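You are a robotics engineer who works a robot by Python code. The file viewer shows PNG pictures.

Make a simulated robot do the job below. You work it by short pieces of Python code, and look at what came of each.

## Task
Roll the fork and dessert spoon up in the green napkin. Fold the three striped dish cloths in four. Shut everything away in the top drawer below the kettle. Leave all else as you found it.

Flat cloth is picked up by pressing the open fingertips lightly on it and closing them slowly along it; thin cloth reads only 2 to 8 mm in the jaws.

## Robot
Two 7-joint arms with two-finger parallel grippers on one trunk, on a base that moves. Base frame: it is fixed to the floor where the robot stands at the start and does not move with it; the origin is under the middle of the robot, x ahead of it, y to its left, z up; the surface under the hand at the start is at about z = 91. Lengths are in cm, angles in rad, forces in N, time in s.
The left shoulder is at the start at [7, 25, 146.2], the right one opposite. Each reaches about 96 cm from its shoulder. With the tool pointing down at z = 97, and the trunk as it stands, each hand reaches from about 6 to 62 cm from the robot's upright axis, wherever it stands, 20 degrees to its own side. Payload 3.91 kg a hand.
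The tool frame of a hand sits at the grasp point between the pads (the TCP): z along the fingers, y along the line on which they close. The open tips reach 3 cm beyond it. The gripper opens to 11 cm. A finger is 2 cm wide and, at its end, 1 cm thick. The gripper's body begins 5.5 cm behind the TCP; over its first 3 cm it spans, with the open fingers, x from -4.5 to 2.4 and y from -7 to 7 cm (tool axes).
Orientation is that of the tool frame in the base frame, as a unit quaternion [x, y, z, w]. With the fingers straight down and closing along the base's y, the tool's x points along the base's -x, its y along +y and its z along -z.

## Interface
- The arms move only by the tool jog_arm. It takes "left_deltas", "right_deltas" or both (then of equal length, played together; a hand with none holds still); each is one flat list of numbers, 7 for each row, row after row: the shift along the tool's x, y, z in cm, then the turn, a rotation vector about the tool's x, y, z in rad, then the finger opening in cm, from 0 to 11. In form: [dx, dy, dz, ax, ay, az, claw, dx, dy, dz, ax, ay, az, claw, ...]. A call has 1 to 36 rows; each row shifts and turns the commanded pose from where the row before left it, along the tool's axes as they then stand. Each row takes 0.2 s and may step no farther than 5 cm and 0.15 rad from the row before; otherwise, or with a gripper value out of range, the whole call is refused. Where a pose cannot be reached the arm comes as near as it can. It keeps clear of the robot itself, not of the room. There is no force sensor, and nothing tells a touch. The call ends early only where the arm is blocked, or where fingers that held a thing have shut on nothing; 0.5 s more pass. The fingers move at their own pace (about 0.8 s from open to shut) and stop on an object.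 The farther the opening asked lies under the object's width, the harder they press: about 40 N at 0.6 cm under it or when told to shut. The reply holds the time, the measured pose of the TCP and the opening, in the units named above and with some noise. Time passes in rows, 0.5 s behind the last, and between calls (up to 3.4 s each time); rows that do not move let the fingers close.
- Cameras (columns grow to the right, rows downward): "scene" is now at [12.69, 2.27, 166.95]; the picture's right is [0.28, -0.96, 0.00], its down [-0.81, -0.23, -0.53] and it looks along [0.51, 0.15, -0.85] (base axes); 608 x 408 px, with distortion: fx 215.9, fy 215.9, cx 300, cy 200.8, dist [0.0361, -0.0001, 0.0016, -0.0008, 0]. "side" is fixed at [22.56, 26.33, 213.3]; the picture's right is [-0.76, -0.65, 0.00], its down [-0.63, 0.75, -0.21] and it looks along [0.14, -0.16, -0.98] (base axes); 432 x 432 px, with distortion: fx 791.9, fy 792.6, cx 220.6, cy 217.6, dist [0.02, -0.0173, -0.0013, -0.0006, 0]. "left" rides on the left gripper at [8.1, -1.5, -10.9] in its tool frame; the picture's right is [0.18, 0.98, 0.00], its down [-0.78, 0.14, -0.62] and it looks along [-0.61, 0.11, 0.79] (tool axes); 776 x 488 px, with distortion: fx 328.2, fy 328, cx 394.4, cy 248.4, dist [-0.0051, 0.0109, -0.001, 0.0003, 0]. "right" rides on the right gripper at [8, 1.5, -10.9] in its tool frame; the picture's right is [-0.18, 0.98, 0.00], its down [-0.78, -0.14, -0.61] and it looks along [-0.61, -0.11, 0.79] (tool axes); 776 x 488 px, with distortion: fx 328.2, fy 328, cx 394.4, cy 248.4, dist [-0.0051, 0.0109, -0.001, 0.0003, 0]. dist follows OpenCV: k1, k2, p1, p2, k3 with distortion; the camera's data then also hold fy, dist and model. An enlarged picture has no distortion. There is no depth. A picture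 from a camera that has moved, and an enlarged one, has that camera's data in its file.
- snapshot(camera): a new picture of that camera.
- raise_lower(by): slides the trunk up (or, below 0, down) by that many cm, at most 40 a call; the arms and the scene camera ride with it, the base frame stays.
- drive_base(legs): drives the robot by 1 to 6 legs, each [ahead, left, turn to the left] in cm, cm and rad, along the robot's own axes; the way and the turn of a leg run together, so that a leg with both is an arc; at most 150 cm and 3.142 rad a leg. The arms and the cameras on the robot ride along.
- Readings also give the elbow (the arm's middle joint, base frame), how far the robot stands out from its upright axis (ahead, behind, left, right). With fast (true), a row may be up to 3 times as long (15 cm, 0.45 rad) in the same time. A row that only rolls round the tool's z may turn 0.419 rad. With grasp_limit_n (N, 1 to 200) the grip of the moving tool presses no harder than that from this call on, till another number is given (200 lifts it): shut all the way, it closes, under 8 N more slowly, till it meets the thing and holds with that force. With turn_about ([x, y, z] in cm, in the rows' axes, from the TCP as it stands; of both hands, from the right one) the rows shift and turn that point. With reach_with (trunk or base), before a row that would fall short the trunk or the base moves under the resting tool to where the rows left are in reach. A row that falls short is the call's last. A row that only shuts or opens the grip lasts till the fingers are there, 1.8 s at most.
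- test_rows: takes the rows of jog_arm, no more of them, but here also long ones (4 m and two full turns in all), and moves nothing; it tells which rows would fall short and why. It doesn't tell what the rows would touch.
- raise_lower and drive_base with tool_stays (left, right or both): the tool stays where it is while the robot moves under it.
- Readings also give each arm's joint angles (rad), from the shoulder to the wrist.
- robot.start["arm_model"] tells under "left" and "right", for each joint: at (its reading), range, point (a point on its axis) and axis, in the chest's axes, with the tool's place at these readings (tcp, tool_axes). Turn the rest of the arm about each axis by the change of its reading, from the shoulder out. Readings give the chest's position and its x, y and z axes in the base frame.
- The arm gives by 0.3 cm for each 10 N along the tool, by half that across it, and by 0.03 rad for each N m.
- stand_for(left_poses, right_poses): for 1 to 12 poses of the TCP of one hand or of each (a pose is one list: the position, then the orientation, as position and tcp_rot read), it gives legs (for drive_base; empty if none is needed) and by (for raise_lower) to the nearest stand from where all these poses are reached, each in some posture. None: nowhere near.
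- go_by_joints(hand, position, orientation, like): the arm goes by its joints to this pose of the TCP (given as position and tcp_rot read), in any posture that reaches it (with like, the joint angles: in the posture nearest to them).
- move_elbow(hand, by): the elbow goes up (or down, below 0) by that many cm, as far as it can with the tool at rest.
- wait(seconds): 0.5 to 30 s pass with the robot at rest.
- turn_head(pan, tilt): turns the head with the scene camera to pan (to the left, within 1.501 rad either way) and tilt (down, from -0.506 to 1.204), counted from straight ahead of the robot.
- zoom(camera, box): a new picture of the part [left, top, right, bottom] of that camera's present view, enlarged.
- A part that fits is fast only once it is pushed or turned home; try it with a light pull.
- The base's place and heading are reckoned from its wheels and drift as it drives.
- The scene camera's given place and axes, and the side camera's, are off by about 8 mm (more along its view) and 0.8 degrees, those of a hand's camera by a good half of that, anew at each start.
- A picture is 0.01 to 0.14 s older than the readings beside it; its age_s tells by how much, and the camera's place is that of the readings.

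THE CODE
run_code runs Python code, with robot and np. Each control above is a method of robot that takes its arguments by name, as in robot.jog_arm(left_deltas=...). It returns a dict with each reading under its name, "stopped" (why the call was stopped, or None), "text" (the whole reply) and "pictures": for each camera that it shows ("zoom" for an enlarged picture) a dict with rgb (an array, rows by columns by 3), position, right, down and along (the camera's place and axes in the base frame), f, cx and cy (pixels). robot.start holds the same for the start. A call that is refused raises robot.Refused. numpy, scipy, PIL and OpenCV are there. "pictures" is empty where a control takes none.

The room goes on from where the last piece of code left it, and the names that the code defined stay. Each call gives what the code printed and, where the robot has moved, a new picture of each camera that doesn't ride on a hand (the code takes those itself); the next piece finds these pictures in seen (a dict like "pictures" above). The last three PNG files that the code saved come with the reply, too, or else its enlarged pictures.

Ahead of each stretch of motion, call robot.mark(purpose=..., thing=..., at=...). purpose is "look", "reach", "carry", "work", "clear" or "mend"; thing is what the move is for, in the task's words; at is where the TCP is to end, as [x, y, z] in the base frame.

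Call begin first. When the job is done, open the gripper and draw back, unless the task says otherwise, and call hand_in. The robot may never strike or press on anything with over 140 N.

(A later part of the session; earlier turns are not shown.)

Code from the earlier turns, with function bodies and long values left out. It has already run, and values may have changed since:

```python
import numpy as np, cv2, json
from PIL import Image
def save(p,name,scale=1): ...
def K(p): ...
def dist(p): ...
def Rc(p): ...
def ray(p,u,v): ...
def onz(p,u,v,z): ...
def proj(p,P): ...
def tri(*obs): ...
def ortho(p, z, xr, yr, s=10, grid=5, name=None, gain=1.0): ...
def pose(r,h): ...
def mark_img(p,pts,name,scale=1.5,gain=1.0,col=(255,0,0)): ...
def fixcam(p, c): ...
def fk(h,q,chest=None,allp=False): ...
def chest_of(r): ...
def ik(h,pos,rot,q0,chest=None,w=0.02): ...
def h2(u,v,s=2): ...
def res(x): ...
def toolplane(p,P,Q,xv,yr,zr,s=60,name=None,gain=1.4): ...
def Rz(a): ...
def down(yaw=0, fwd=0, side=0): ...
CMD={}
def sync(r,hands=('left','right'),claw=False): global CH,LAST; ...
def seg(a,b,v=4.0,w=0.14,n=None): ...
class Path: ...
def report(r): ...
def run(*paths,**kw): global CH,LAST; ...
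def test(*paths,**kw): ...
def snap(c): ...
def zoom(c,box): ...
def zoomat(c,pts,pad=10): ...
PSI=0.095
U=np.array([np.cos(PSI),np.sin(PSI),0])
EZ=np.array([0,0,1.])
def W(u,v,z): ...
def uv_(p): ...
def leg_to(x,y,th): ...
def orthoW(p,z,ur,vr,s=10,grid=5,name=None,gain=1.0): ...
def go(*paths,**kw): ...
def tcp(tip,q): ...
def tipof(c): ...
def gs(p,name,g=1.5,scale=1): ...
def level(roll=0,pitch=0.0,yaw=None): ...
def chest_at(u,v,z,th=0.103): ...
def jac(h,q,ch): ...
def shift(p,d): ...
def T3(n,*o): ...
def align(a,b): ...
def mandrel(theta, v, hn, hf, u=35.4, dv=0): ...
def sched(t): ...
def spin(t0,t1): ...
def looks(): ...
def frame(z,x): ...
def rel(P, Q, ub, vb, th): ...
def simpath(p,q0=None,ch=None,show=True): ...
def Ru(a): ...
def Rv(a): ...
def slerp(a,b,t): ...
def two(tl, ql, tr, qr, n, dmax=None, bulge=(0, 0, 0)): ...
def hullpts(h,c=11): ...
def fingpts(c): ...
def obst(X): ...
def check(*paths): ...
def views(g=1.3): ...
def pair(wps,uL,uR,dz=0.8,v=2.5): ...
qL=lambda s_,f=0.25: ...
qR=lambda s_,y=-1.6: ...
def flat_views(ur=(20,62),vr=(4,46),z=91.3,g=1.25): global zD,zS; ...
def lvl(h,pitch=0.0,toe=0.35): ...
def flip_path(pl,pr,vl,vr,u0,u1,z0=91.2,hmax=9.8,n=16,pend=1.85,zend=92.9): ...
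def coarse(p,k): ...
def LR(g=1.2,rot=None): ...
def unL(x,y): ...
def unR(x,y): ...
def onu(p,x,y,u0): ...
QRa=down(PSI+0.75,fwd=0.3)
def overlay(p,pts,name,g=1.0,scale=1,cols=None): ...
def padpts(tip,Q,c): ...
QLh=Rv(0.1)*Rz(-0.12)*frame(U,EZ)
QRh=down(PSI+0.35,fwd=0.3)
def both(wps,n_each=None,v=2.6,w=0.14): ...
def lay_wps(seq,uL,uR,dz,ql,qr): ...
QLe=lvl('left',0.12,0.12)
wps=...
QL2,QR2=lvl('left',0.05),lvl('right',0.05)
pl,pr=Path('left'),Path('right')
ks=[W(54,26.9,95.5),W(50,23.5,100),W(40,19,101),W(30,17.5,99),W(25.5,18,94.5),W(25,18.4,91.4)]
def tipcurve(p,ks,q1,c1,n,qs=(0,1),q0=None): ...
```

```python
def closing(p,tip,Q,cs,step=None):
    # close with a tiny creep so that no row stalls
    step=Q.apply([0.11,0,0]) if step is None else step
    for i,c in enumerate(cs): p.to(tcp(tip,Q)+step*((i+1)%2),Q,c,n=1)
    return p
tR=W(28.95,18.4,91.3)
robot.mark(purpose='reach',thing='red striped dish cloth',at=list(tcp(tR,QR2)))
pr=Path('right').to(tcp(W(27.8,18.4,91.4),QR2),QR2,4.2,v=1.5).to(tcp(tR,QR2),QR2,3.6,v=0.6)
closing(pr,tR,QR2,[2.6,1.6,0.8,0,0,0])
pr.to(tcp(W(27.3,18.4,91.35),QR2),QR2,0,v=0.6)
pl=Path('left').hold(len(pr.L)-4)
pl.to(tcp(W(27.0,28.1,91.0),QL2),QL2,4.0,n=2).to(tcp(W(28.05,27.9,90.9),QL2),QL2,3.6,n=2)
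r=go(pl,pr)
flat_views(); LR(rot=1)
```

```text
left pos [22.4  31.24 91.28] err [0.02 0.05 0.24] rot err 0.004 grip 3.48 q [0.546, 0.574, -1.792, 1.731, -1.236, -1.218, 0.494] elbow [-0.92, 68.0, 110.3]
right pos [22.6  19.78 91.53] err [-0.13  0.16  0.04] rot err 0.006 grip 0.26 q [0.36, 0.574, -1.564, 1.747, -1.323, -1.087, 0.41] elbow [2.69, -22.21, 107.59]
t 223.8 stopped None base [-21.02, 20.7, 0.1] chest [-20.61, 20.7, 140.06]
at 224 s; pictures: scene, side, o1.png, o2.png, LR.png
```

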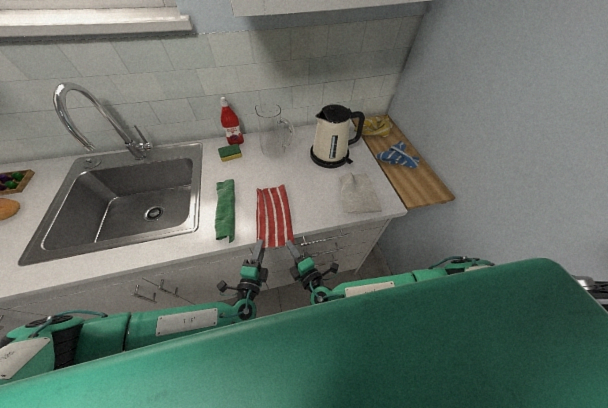

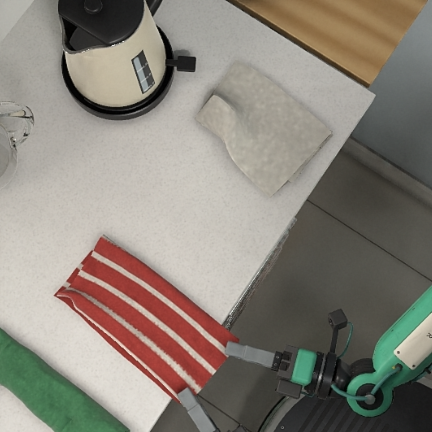

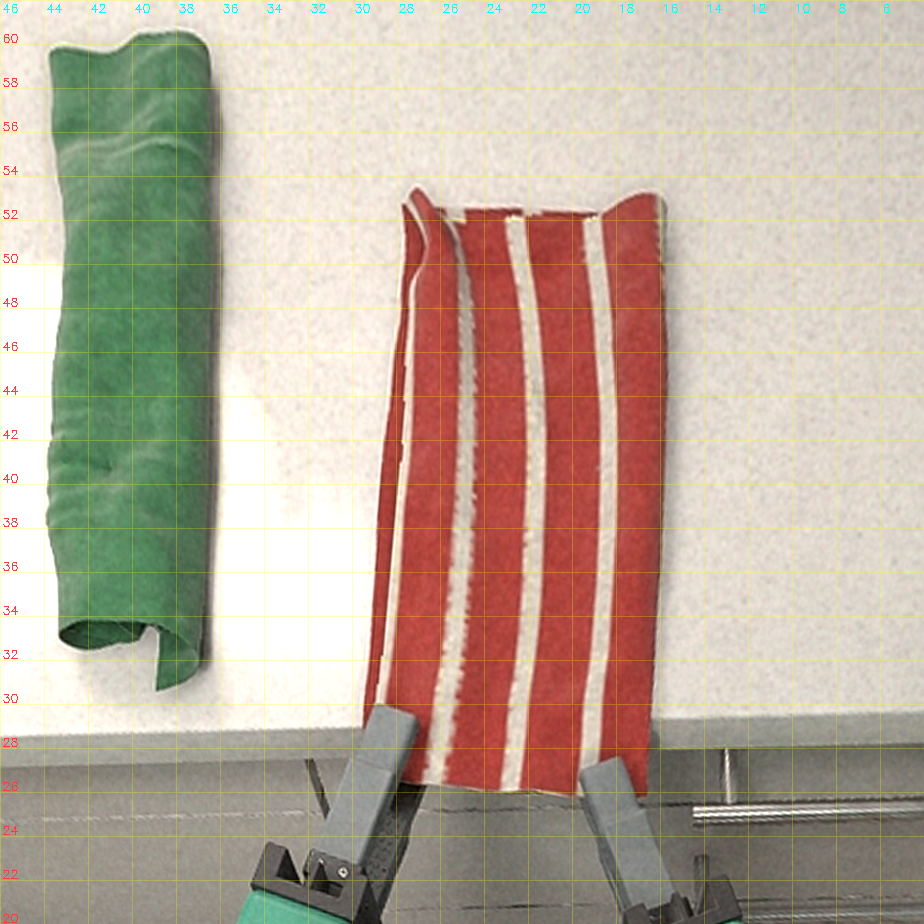

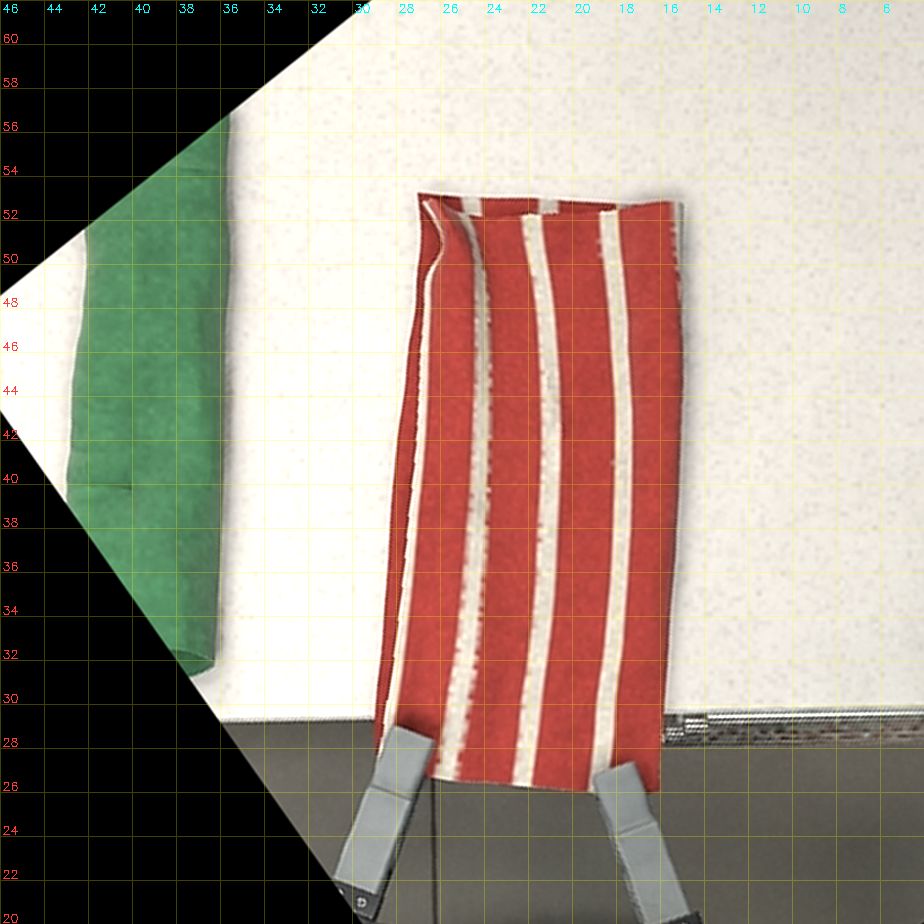

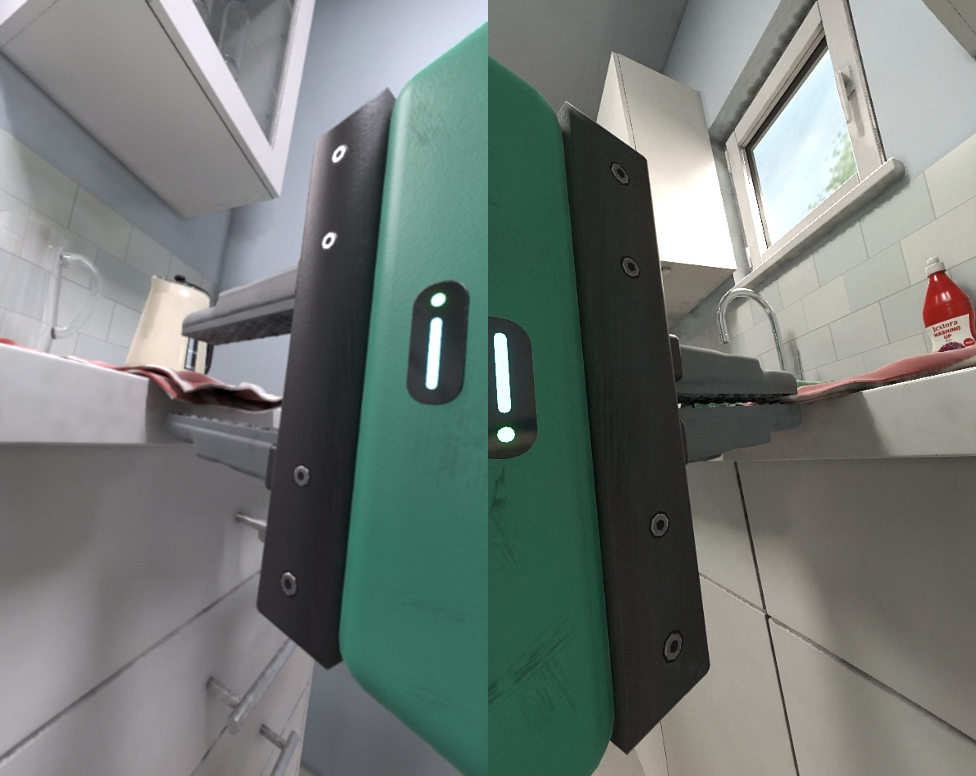

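```python
def flip2(pl,pr,tl1,tr1,H=9.0,n=15,pend=1.85,upto=1.0):
    for p,t1 in((pl,uv_(tl1)),(pr,uv_(tr1))):
        t0=uv_(tipof(p.end)); um=(t0[0]+t1[0])/2
        for t in np.arange(1,n+1)/n*upto:
            u=np.interp(t,[0,0.12,0.5,0.88,1],[t0[0],t0[0]+1.0,um,t1[0]-2.2,t1[0]]); z=np.interp(t,[0,0.12,0.44,0.56,0.88,1],[t0[2],t0[2]+2.8,t0[2]+H,t0[2]+H,t1[2]+1.2,t1[2]])
            q=lvl(p.h,np.interp(t,[0,0.6,1],[0.05,1.3,pend])); p.L.append((tcp(W(u,t0[1]+(t1[1]-t0[1])*t,z),q),q,p.end[2]))
    return pl,pr
tL=W(28.05,27.9,90.8)
pl=closing(Path('left'),tL,QL2,[2.6,1.6,0.8,0,0,0]); pr=Path('right')
r=go(pl)
print(r['left_grip_width'])
tl1,tr1=W(49.7,26.3,92.7),W(51.0,17.2,93.1)
pl,pr=flip2(Path('left'),Path('right'),tl1,tr1,upto=0.94)
test(pl,pr); simpath(pl); simpath(pr); check(pl,pr)
```

```text
left pos [22.38 31.26 91.16] err [0.   0.07 0.22] rot err 0.003 grip 0.28 q [0.545, 0.574, -1.791, 1.73, -1.236, -1.216, 0.496] elbow [-0.99, 67.98, 110.19]
right pos [22.61 19.77 91.52] err [-0.12  0.15  0.03] rot err 0.006 grip 0.26 q [0.36, 0.574, -1.564, 1.747, -1.323, -1.087, 0.41] elbow [2.69, -22.21, 107.59]
t 225.1 stopped None base [-21.02, 20.7, 0.1] chest [-20.61, 20.7, 140.06]
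0.28
every row is in reach
[ 0.59  0.61 -1.77  1.83 -1.05 -1.15  0.42] e0.0 elbow [  6.  69. 112.] wrist [ 8. 35. 96.]
[ 0.81  0.66 -1.71  2.02 -0.34 -1.05  0.19] e0.0 elbow [ 11.  71. 117.] wrist [ 15.  35. 107.]
[ 1.11  0.64 -1.68  1.97  0.46 -0.96 -0.04] e0.0 elbow [ 17.  70. 125.] wrist [ 26.  35. 117.]
[ 1.21  0.54 -1.64  1.65  1.16 -0.94 -0.43] e0.0 elbow [ 21.  67. 127.] wrist [ 37.  34. 119.]
[ 1.17  0.39 -1.56  1.25  1.53 -1.08 -0.77] e0.0 elbow [ 23.  61. 125.] wrist [ 47.  34. 116.]
[ 1.15  0.23 -1.5   0.89  1.68 -1.24 -0.98] e0.0 elbow [ 24.  55. 124.] wrist [ 53.  34. 114.]
[ 0.4   0.61 -1.54  1.85 -1.11 -1.04  0.3 ] e0.0 elbow [  1. -24. 109.] wrist [ 7. 11. 97.]
[ 0.63  0.66 -1.5   2.04 -0.34 -1.03  0.01] e0.0 elbow [  8. -25. 114.] wrist [ 15.  11. 108.]
[ 0.92  0.65 -1.44  1.98  0.47 -1.04 -0.21] e0.0 elbow [ 15. -25. 120.] wrist [ 26.  10. 117.]
[ 1.03  0.55 -1.38  1.65  1.08 -1.09 -0.52] e0.0 elbow [ 19. -22. 122.] wrist [ 38.  10. 119.]
[ 1.05  0.38 -1.33  1.23  1.38 -1.21 -0.82] e0.0 elbow [ 21. -16. 122.] wrist [ 48.  10. 116.]
[ 1.08  0.22 -1.29  0.85  1.51 -1.35 -1.02] e0.0 elbow [ 23.  -9. 122.] wrist [ 54.  10. 114.]
left {'counter': 7.4}
right {'counter': 8.0}
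between 6.6
at 225 s; pictures: scene, side
```

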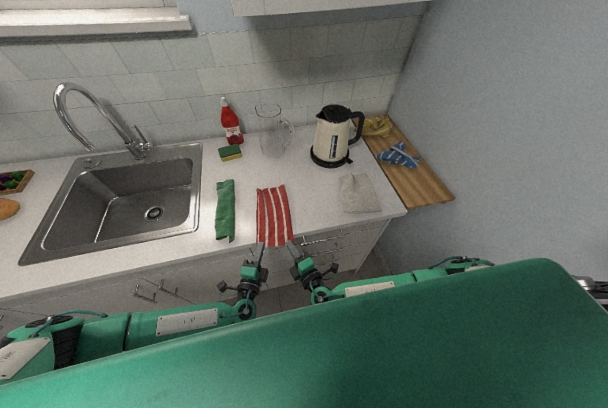

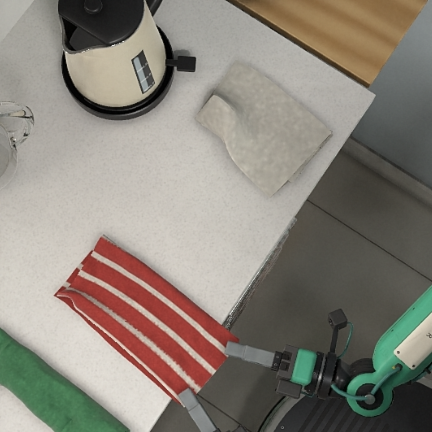

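```python
def part(p,i0,i1=None):
    q=Path(p.h); q.L=list(p.L[i0:i1]); return q
robot.mark(purpose='work',thing='red striped dish cloth',at=list(pl.end[0]))
FL,FR=pl,pr
r=go(part(FL,0,8),part(FR,0,8))
flat_views(); LR(rot=1)
```

```text
left pos [ 34.83  31.58 102.44] err [0.05 0.01 0.14] rot err 0.003 grip 0.28 q [1.143, 0.621, -1.644, 1.899, 0.702, -0.946, -0.157] elbow [11.8, 70.9, 126.12]
right pos [ 36.04  20.48 102.82] err [-0.09  0.19 -0.03] rot err 0.004 grip 0.26 q [0.946, 0.623, -1.389, 1.909, 0.677, -1.073, -0.311] elbow [18.01, -22.4, 120.8]
t 227.8 stopped None base [-21.02, 20.7, 0.1] chest [-20.36, 20.73, 140.12]
at 228 s; pictures: scene, side, o1.png, o2.png, LR.png
```

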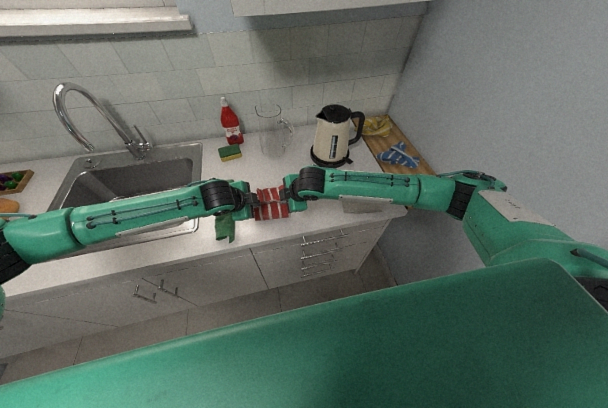

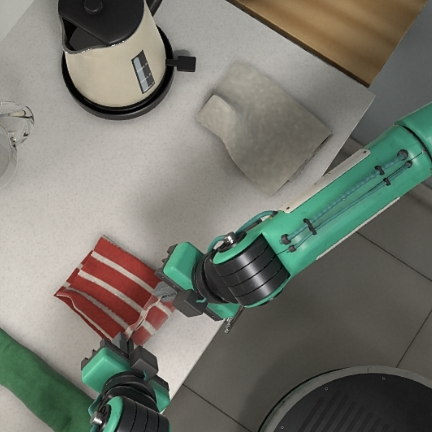

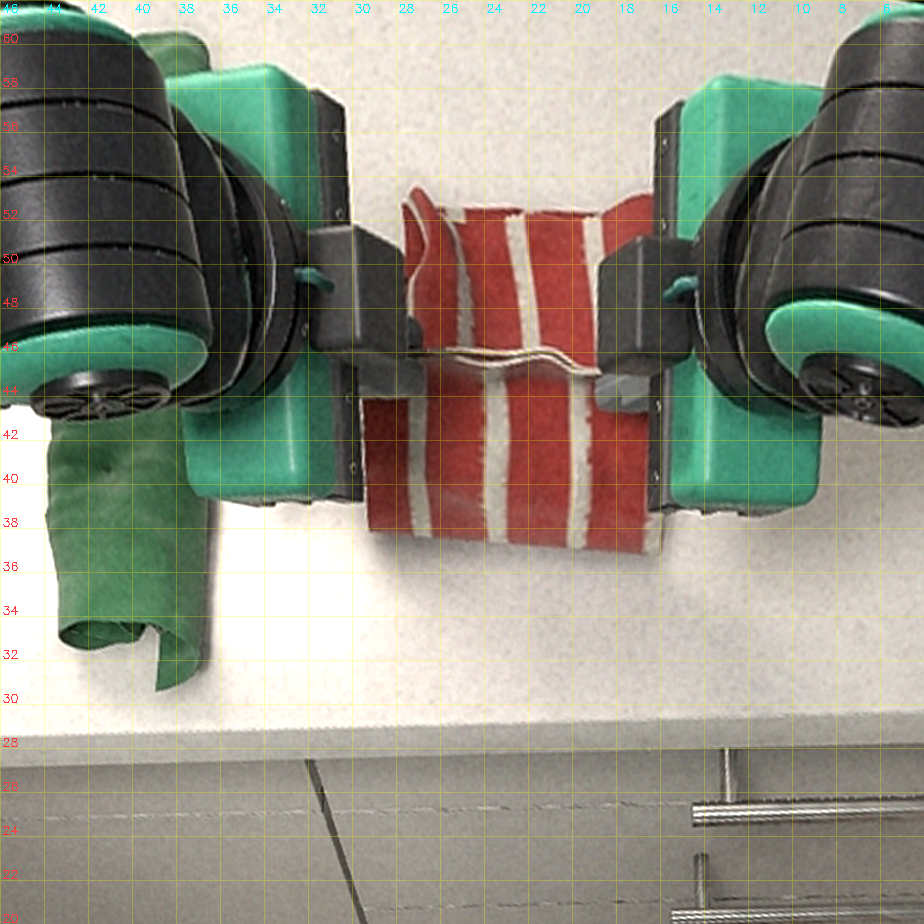

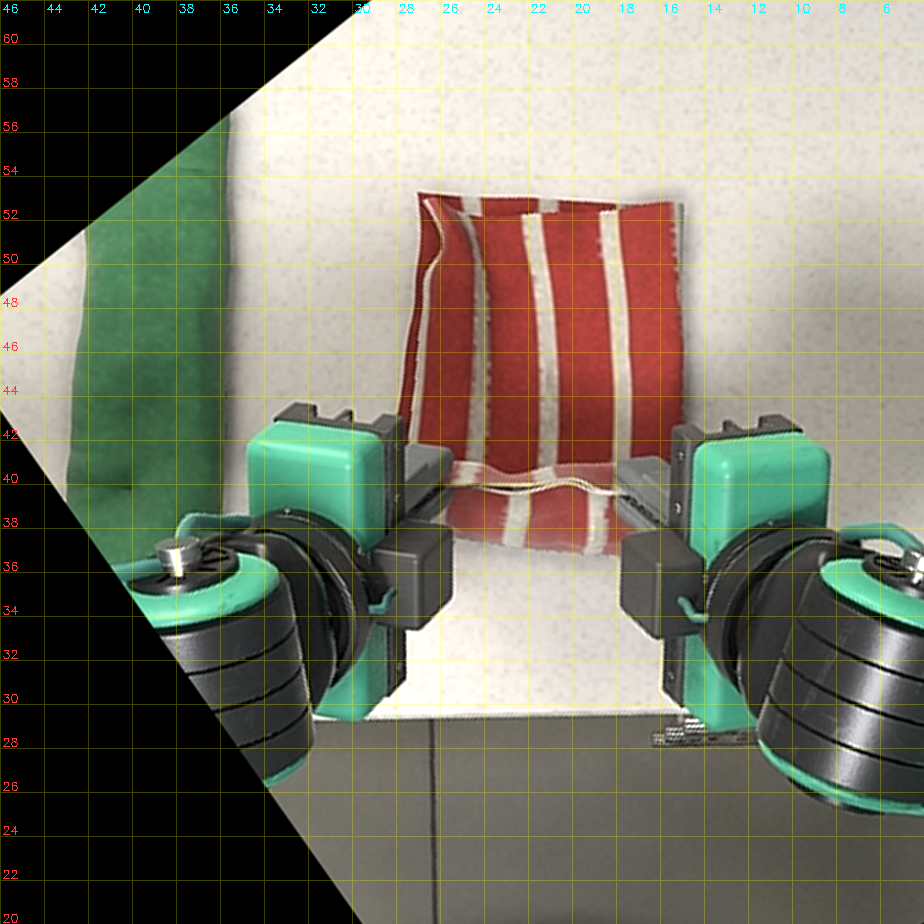

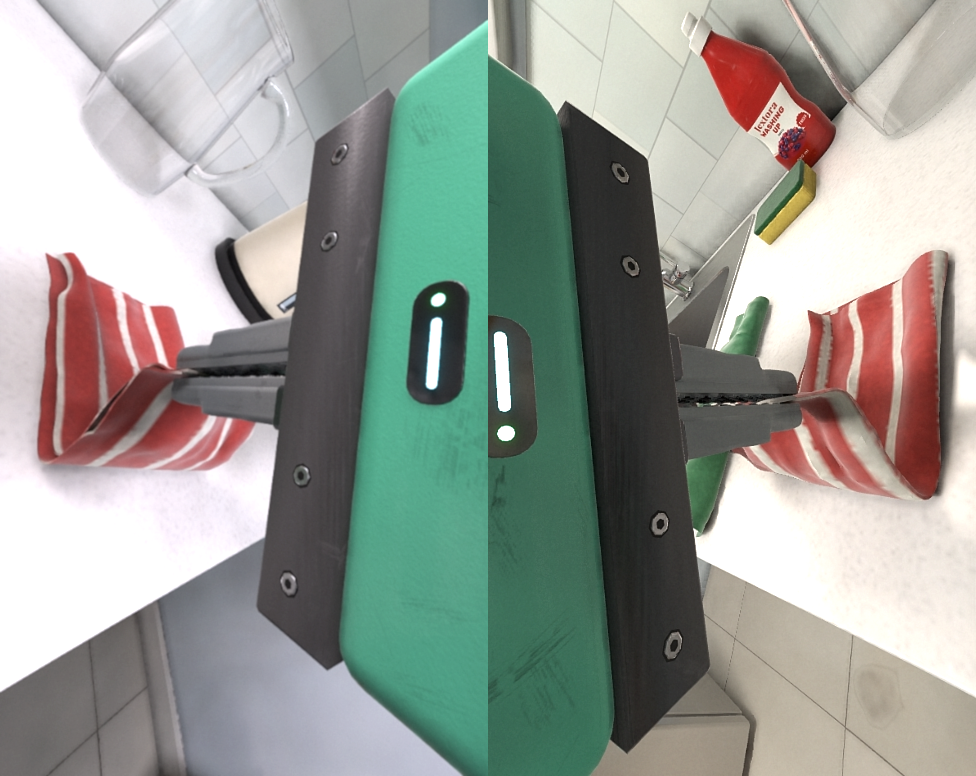

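```python
r=go(part(FL,8),part(FR,8))
print(uv_(tipof(CMD['left'])),uv_(tipof(CMD['right'])))
flat_views(); LR(rot=1)
```

```text
left pos [46.38 31.95 96.25] err [ 0.05 -0.01  0.19] rot err 0.006 grip 0.28 q [1.166, 0.248, -1.529, 0.935, 1.693, -1.225, -0.956] elbow [18.69, 57.7, 124.8]
right pos [48.54 21.16 96.46] err [-0.14  0.2  -0.  ] rot err 0.005 grip 0.26 q [1.077, 0.246, -1.295, 0.901, 1.506, -1.342, -0.984] elbow [23.99, -7.79, 122.0]
t 229.8 stopped None base [-21.02, 20.7, 0.1] chest [-20.3, 20.74, 140.12]
[48.6   26.396 93.3  ] [49.9   17.272 93.7  ]
at 230 s; pictures: scene, side, o1.png, o2.png, LR.png
```

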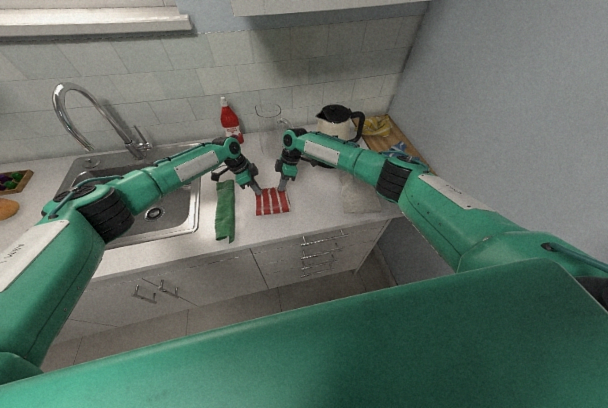

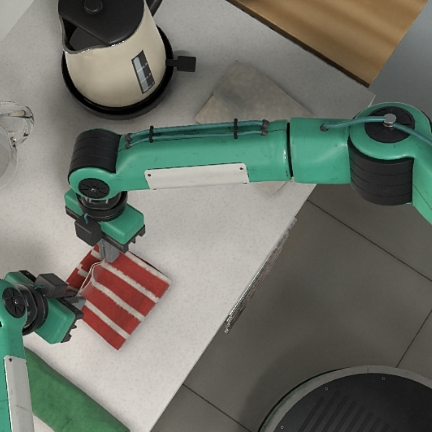

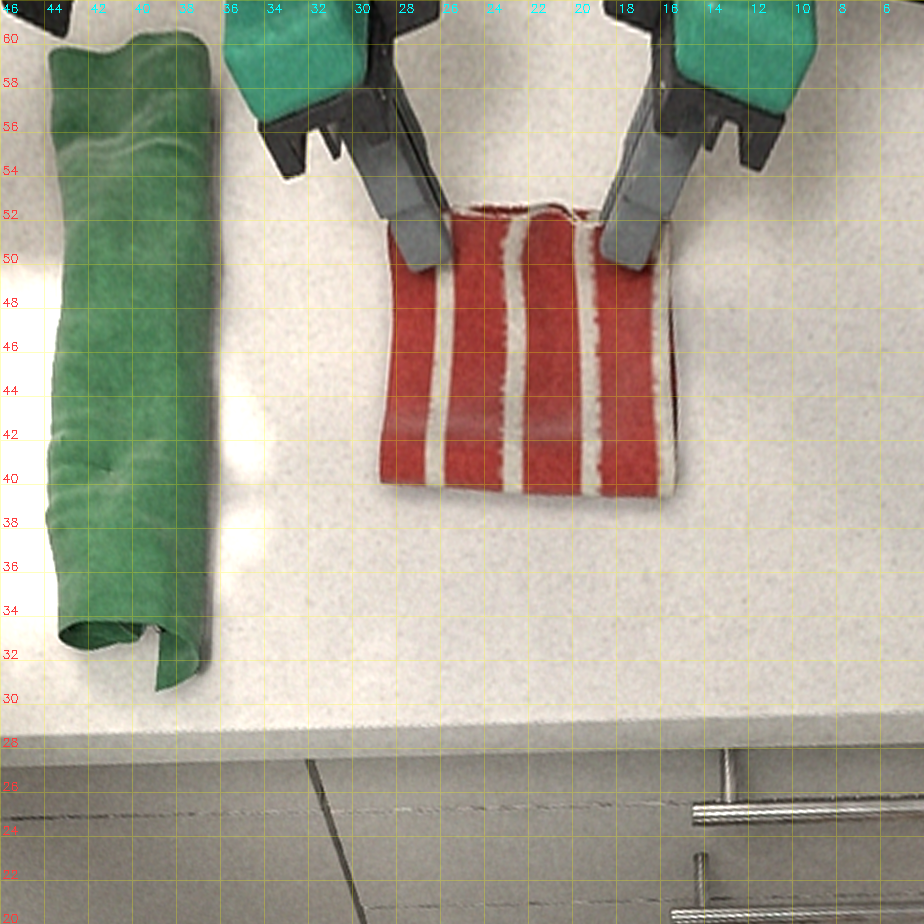

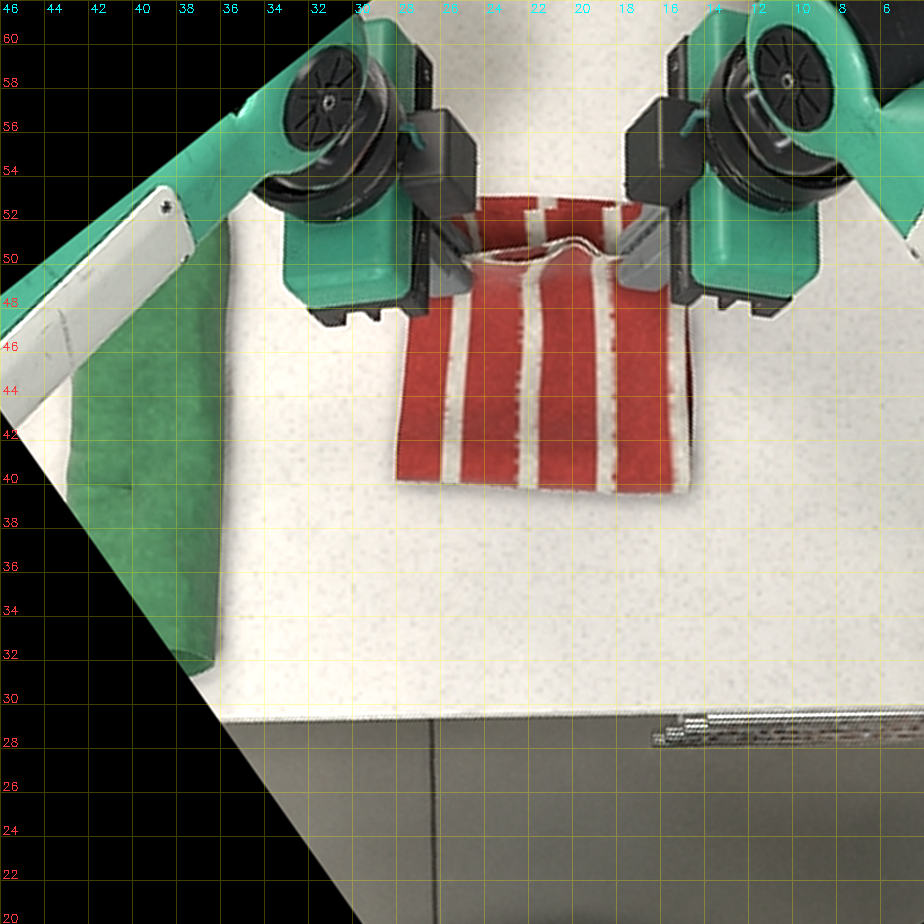

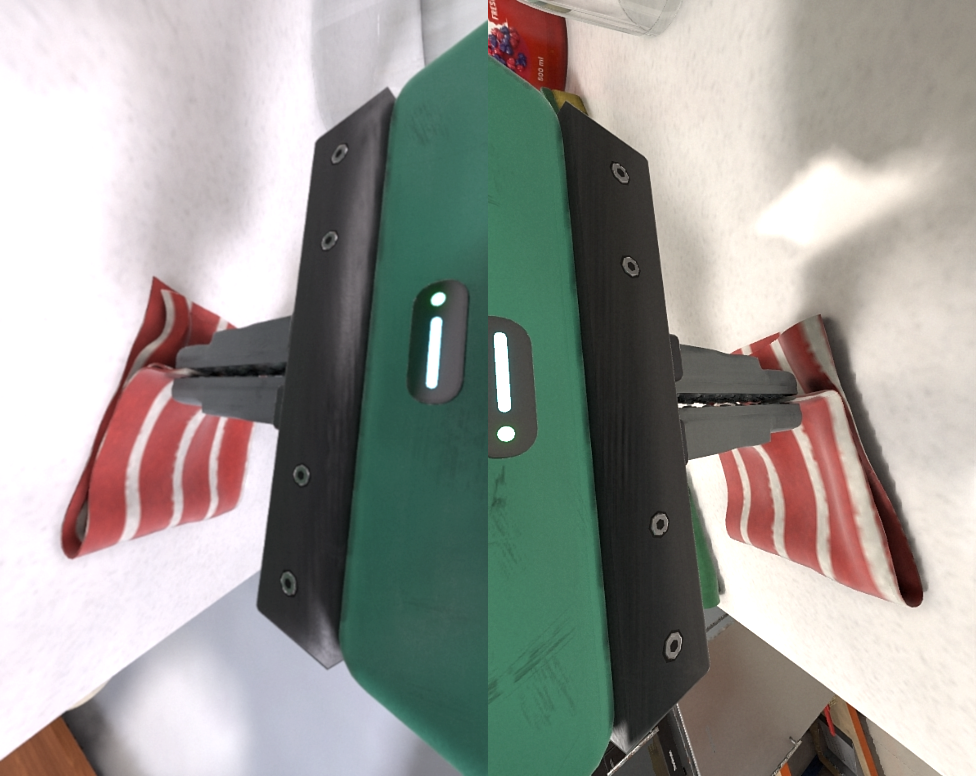

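```python
def release2(tl,tr,pe=1.85):
    pl,pr=Path('left'),Path('right')
    for p,t in((pl,uv_(tl)),(pr,uv_(tr))):
        q=lvl(p.h,pe)
        p.to(tcp(W(*t),q),q,0,n=1)
        for du,dz,c in[(0.12,0,1.2),(0.3,0.1,2.4),(0.6,0.4,3.2),(1.1,1.3,3.6),(1.6,3.0,3.8)]: p.to(tcp(W(t[0]+du,t[1],t[2]+dz),q),q,c,n=1)
    return pl,pr
pl,pr=release2(W(49.1,26.3,92.8),W(50.4,17.2,93.2))
QS=down(PSI+np.pi/2)
tipcurve(pr,[tipof(pr.end),W(50,17.6,97.5),W(47.2,18.6,96.5)],QS,6.5,4)
QLw=Rv(-0.2)*Rz(-0.35)*frame(U,EZ)
tipcurve(pl,[tipof(pl.end),W(48,29,101),W(39,33,106),W(27,36,108)],QLw,4,18)
print((pl.L[5][1].inv()*QLw).magnitude())
test(pl,pr); simpath(pl); check(pl,pr)
```

```text
2.820576536788814
every row is in reach
[ 1.16  0.16 -1.51  0.73  1.75 -1.32 -1.05] e0.0 elbow [ 25.  52. 124.] wrist [ 55.  34. 113.]
[ 1.18  0.14 -1.5   0.69  1.76 -1.34 -1.07] e0.0 elbow [ 25.  51. 125.] wrist [ 56.  34. 114.]
[ 1.32  0.33 -1.64  1.24  1.44 -1.25 -0.85] e0.0 elbow [ 25.  59. 130.] wrist [ 48.  31. 122.]
[ 1.43  0.44 -1.84  1.76  0.86 -1.3  -0.61] e0.0 elbow [ 25.  63. 135.] wrist [ 34.  29. 123.]
[ 1.46  0.46 -2.13  2.1   0.21 -1.56 -0.51] e0.0 elbow [ 24.  64. 135.] wrist [ 20.  31. 118.]
[ 1.45  0.37 -2.54  2.19 -0.43 -1.89 -0.59] e0.0 elbow [ 25.  61. 134.] wrist [ 10.  37. 110.]
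[ 1.26  0.56 -2.57  2.13 -1.1  -1.83 -1.  ] e0.0 elbow [ 20.  68. 128.] wrist [  7.  44. 104.]
left {'counter': 6.8}
right {'kettle': 7.0, 'counter': 7.2}
between 1.1
at 230 s; pictures: scene, side
```

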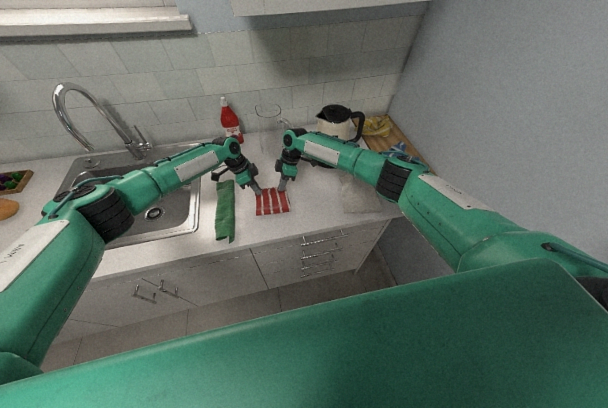

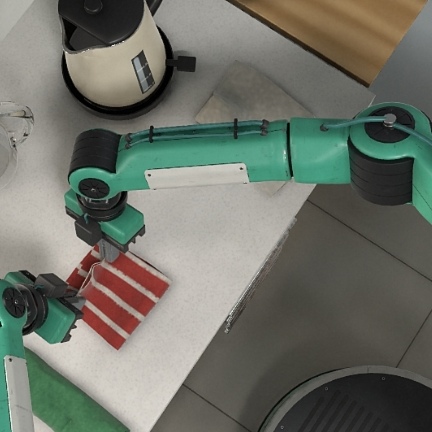

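```python
pl,pr=release2(W(49.1,26.3,92.8),W(50.4,17.2,93.2))
tipcurve(pr,[tipof(pr.end),W(50.5,17.3,97.3),W(47.2,18.4,96.0)],QS,6.5,6,qs=(0.15,1))
tipcurve(pl,[tipof(pl.end),W(49,33,100),W(40,38,105),W(27,38,108)],QLw,4,21,qs=(0.05,1))
check(pl,pr)
robot.mark(purpose='clear',thing='red striped dish cloth',at=list(pr.end[0]))
FL=pl
r=go(part(pl,0,12),pr)
flat_views(); LR(rot=1)
```

```text
left {'counter': 6.8}
right {'kettle': 7.0, 'counter': 7.2}
between 5.3
left pos [ 44.46  38.13 103.83] err [ 0.02 -0.03  0.25] rot err 0.007 grip 3.88 q [1.395, 0.457, -1.758, 1.466, 1.271, -1.182, -0.815] elbow [17.9, 65.7, 133.2]
right pos [45.   23.06 99.02] err [-0.24  0.27  0.02] rot err 0.004 grip 6.47 q [1.178, 0.258, -1.506, 1.213, 1.225, -1.4, -0.592] elbow [25.41, -8.09, 125.2]
t 233.3 stopped None base [-21.02, 20.7, 0.1] chest [-20.28, 20.78, 140.03]
at 233 s; pictures: scene, side, o1.png, o2.png, LR.png
```

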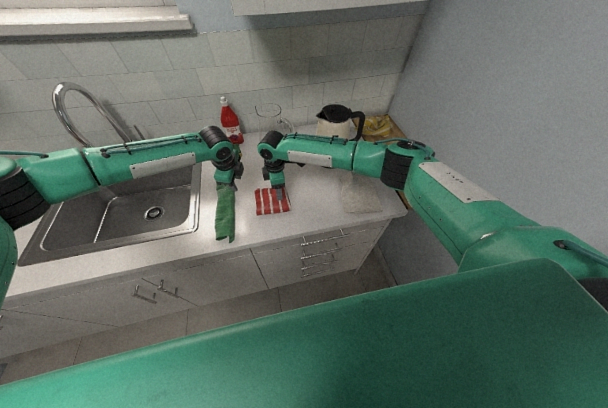

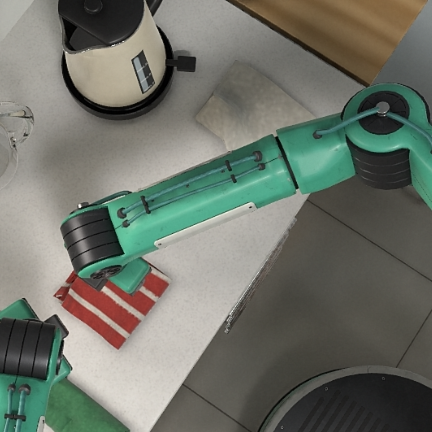

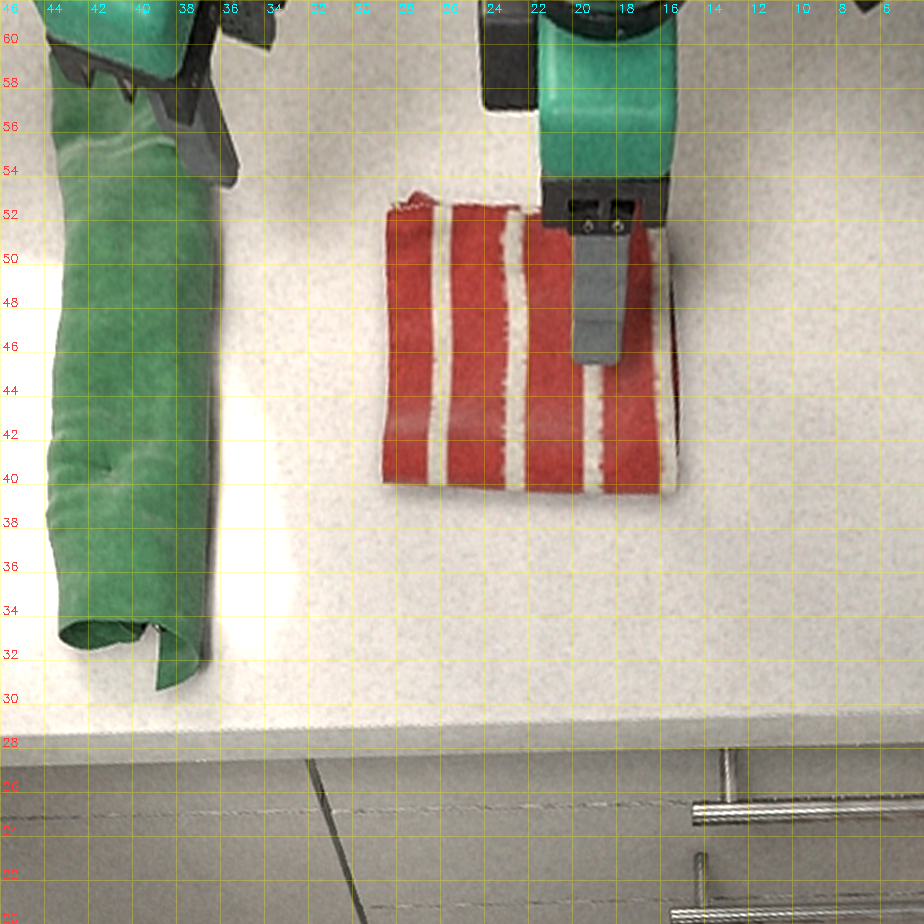

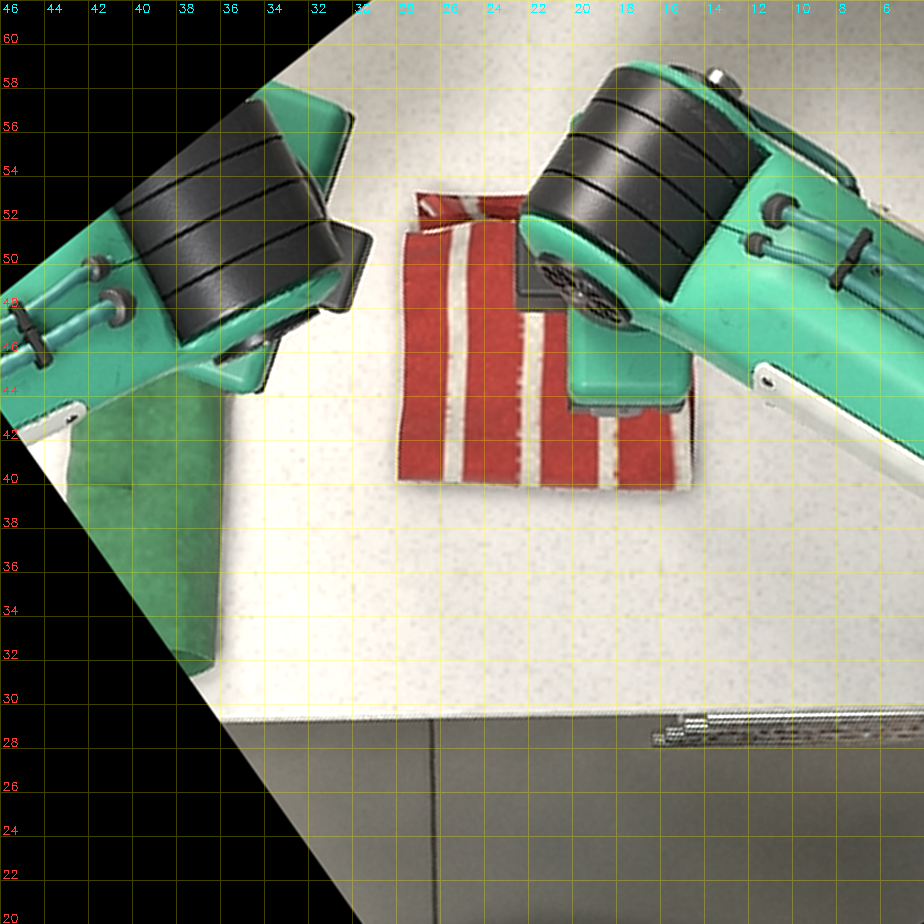

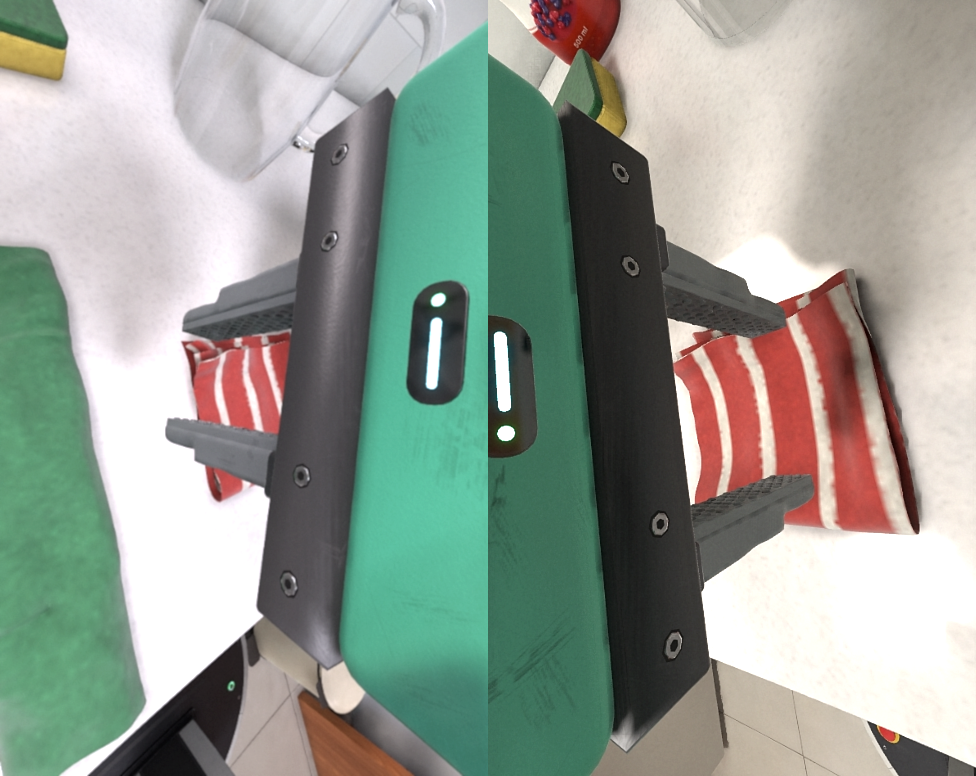

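```python
pts=[W(u_,v_,z_) for u_ in(39,54) for v_ in(15,29) for z_ in (91,94)]
zl=zoomat('left',pts,pad=5); zr=zoomat('right',pts,pad=5); zs=zoomat('scene',pts,pad=3)
Image.fromarray(np.rot90(zl['rgb'],1)).save('a.png'); Image.fromarray(np.rot90(zr['rgb'],-1)).save('b.png'); gs(zs,'c.png',1.3,1.5)
print(zl['rgb'].shape,zr['rgb'].shape)
```

```text
(487, 776, 3) (487, 776, 3)
at 233 s; pictures: a.png, b.png, c.png
```

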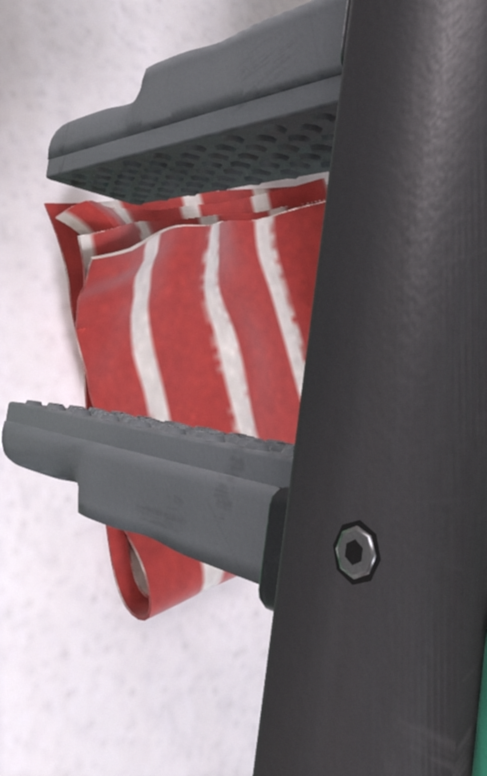

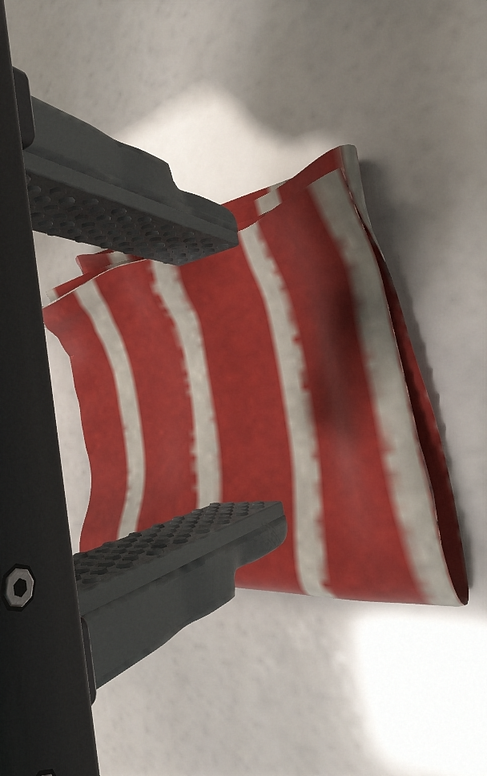

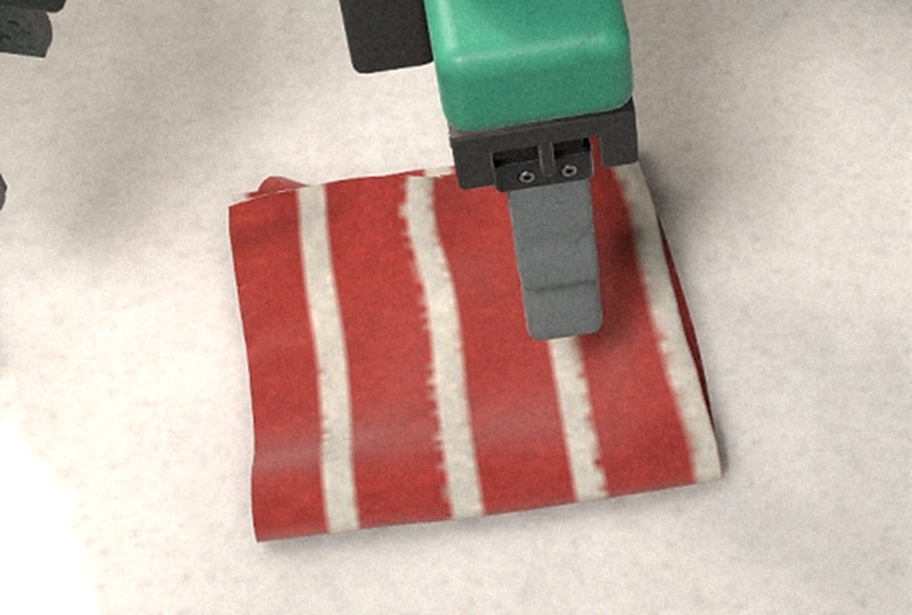

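```python
flat_views(ur=(24,64),vr=(-26,16))
```

```text
at 233 s; pictures: o1.png, o2.png
```

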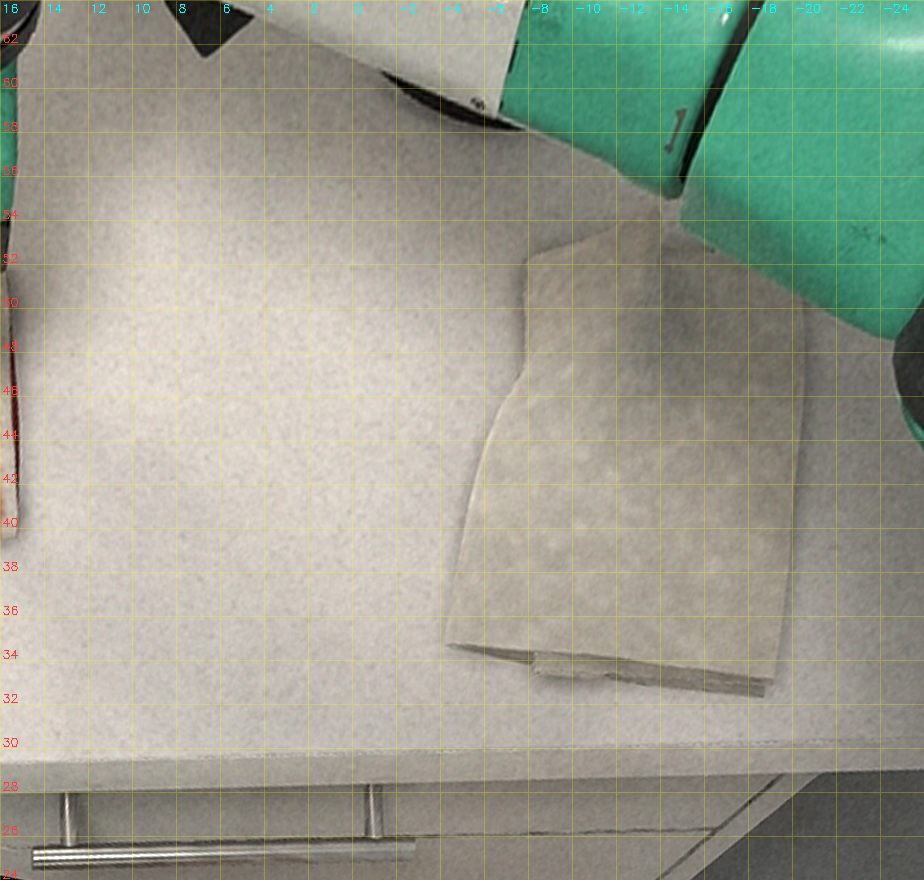

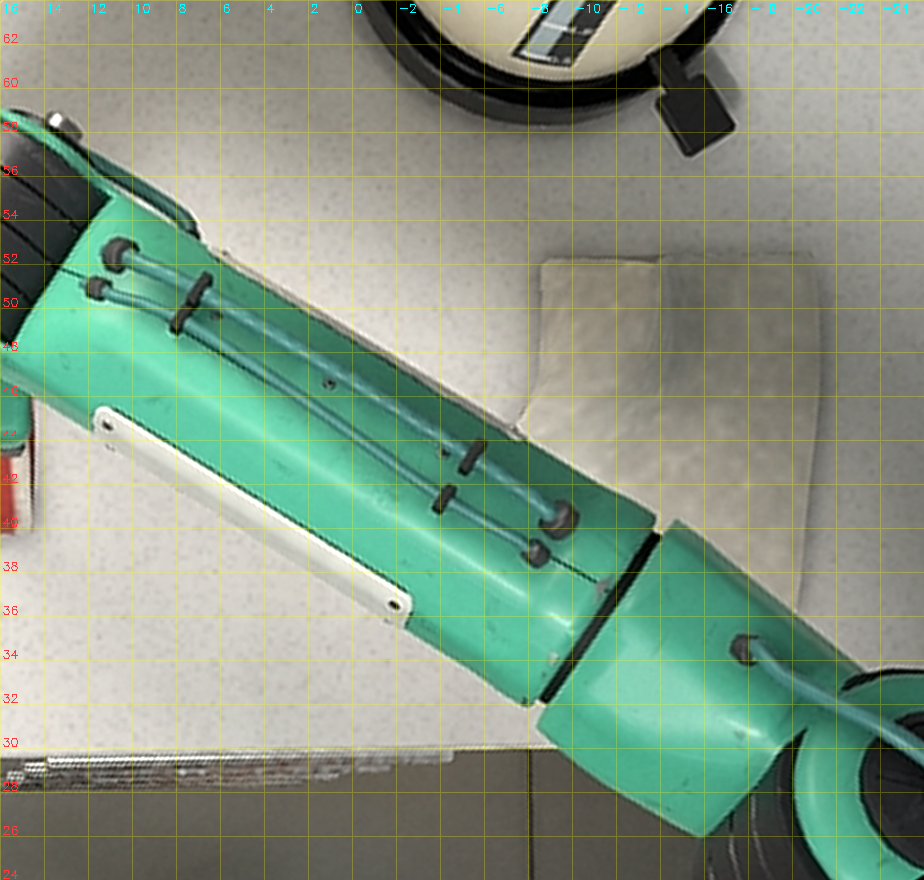

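```python
pr=Path('right').to(tcp(W(47.2,18.4,92.8),QS),QS,6.5,v=1.6).to(tcp(W(47.2,18.4,91.9),QS),QS,6.5,v=0.45)
robot.mark(purpose='reach',thing='red striped dish cloth',at=list(pr.end[0]))
r=go(part(FL,12,16),pr)
zr=zoom('right',[200,0,600,260]); gs(zr,'a.png',1.2)
```

```text
left pos [ 38.17  40.44 106.25] err [ 0.   -0.03  0.26] rot err 0.001 grip 3.88 q [1.464, 0.574, -1.944, 1.911, 0.654, -1.283, -0.6] elbow [15.7, 69.7, 135.7]
right pos [45.   22.99 94.92] err [-0.24  0.2   0.02] rot err 0.003 grip 6.47 q [1.126, 0.232, -1.518, 1.138, 1.192, -1.342, -0.625] elbow [24.7, -7.11, 123.2]
t 234.7 stopped None base [-21.02, 20.7, 0.1] chest [-20.3, 20.78, 140.03]
at 235 s; pictures: scene, side, a.png
```

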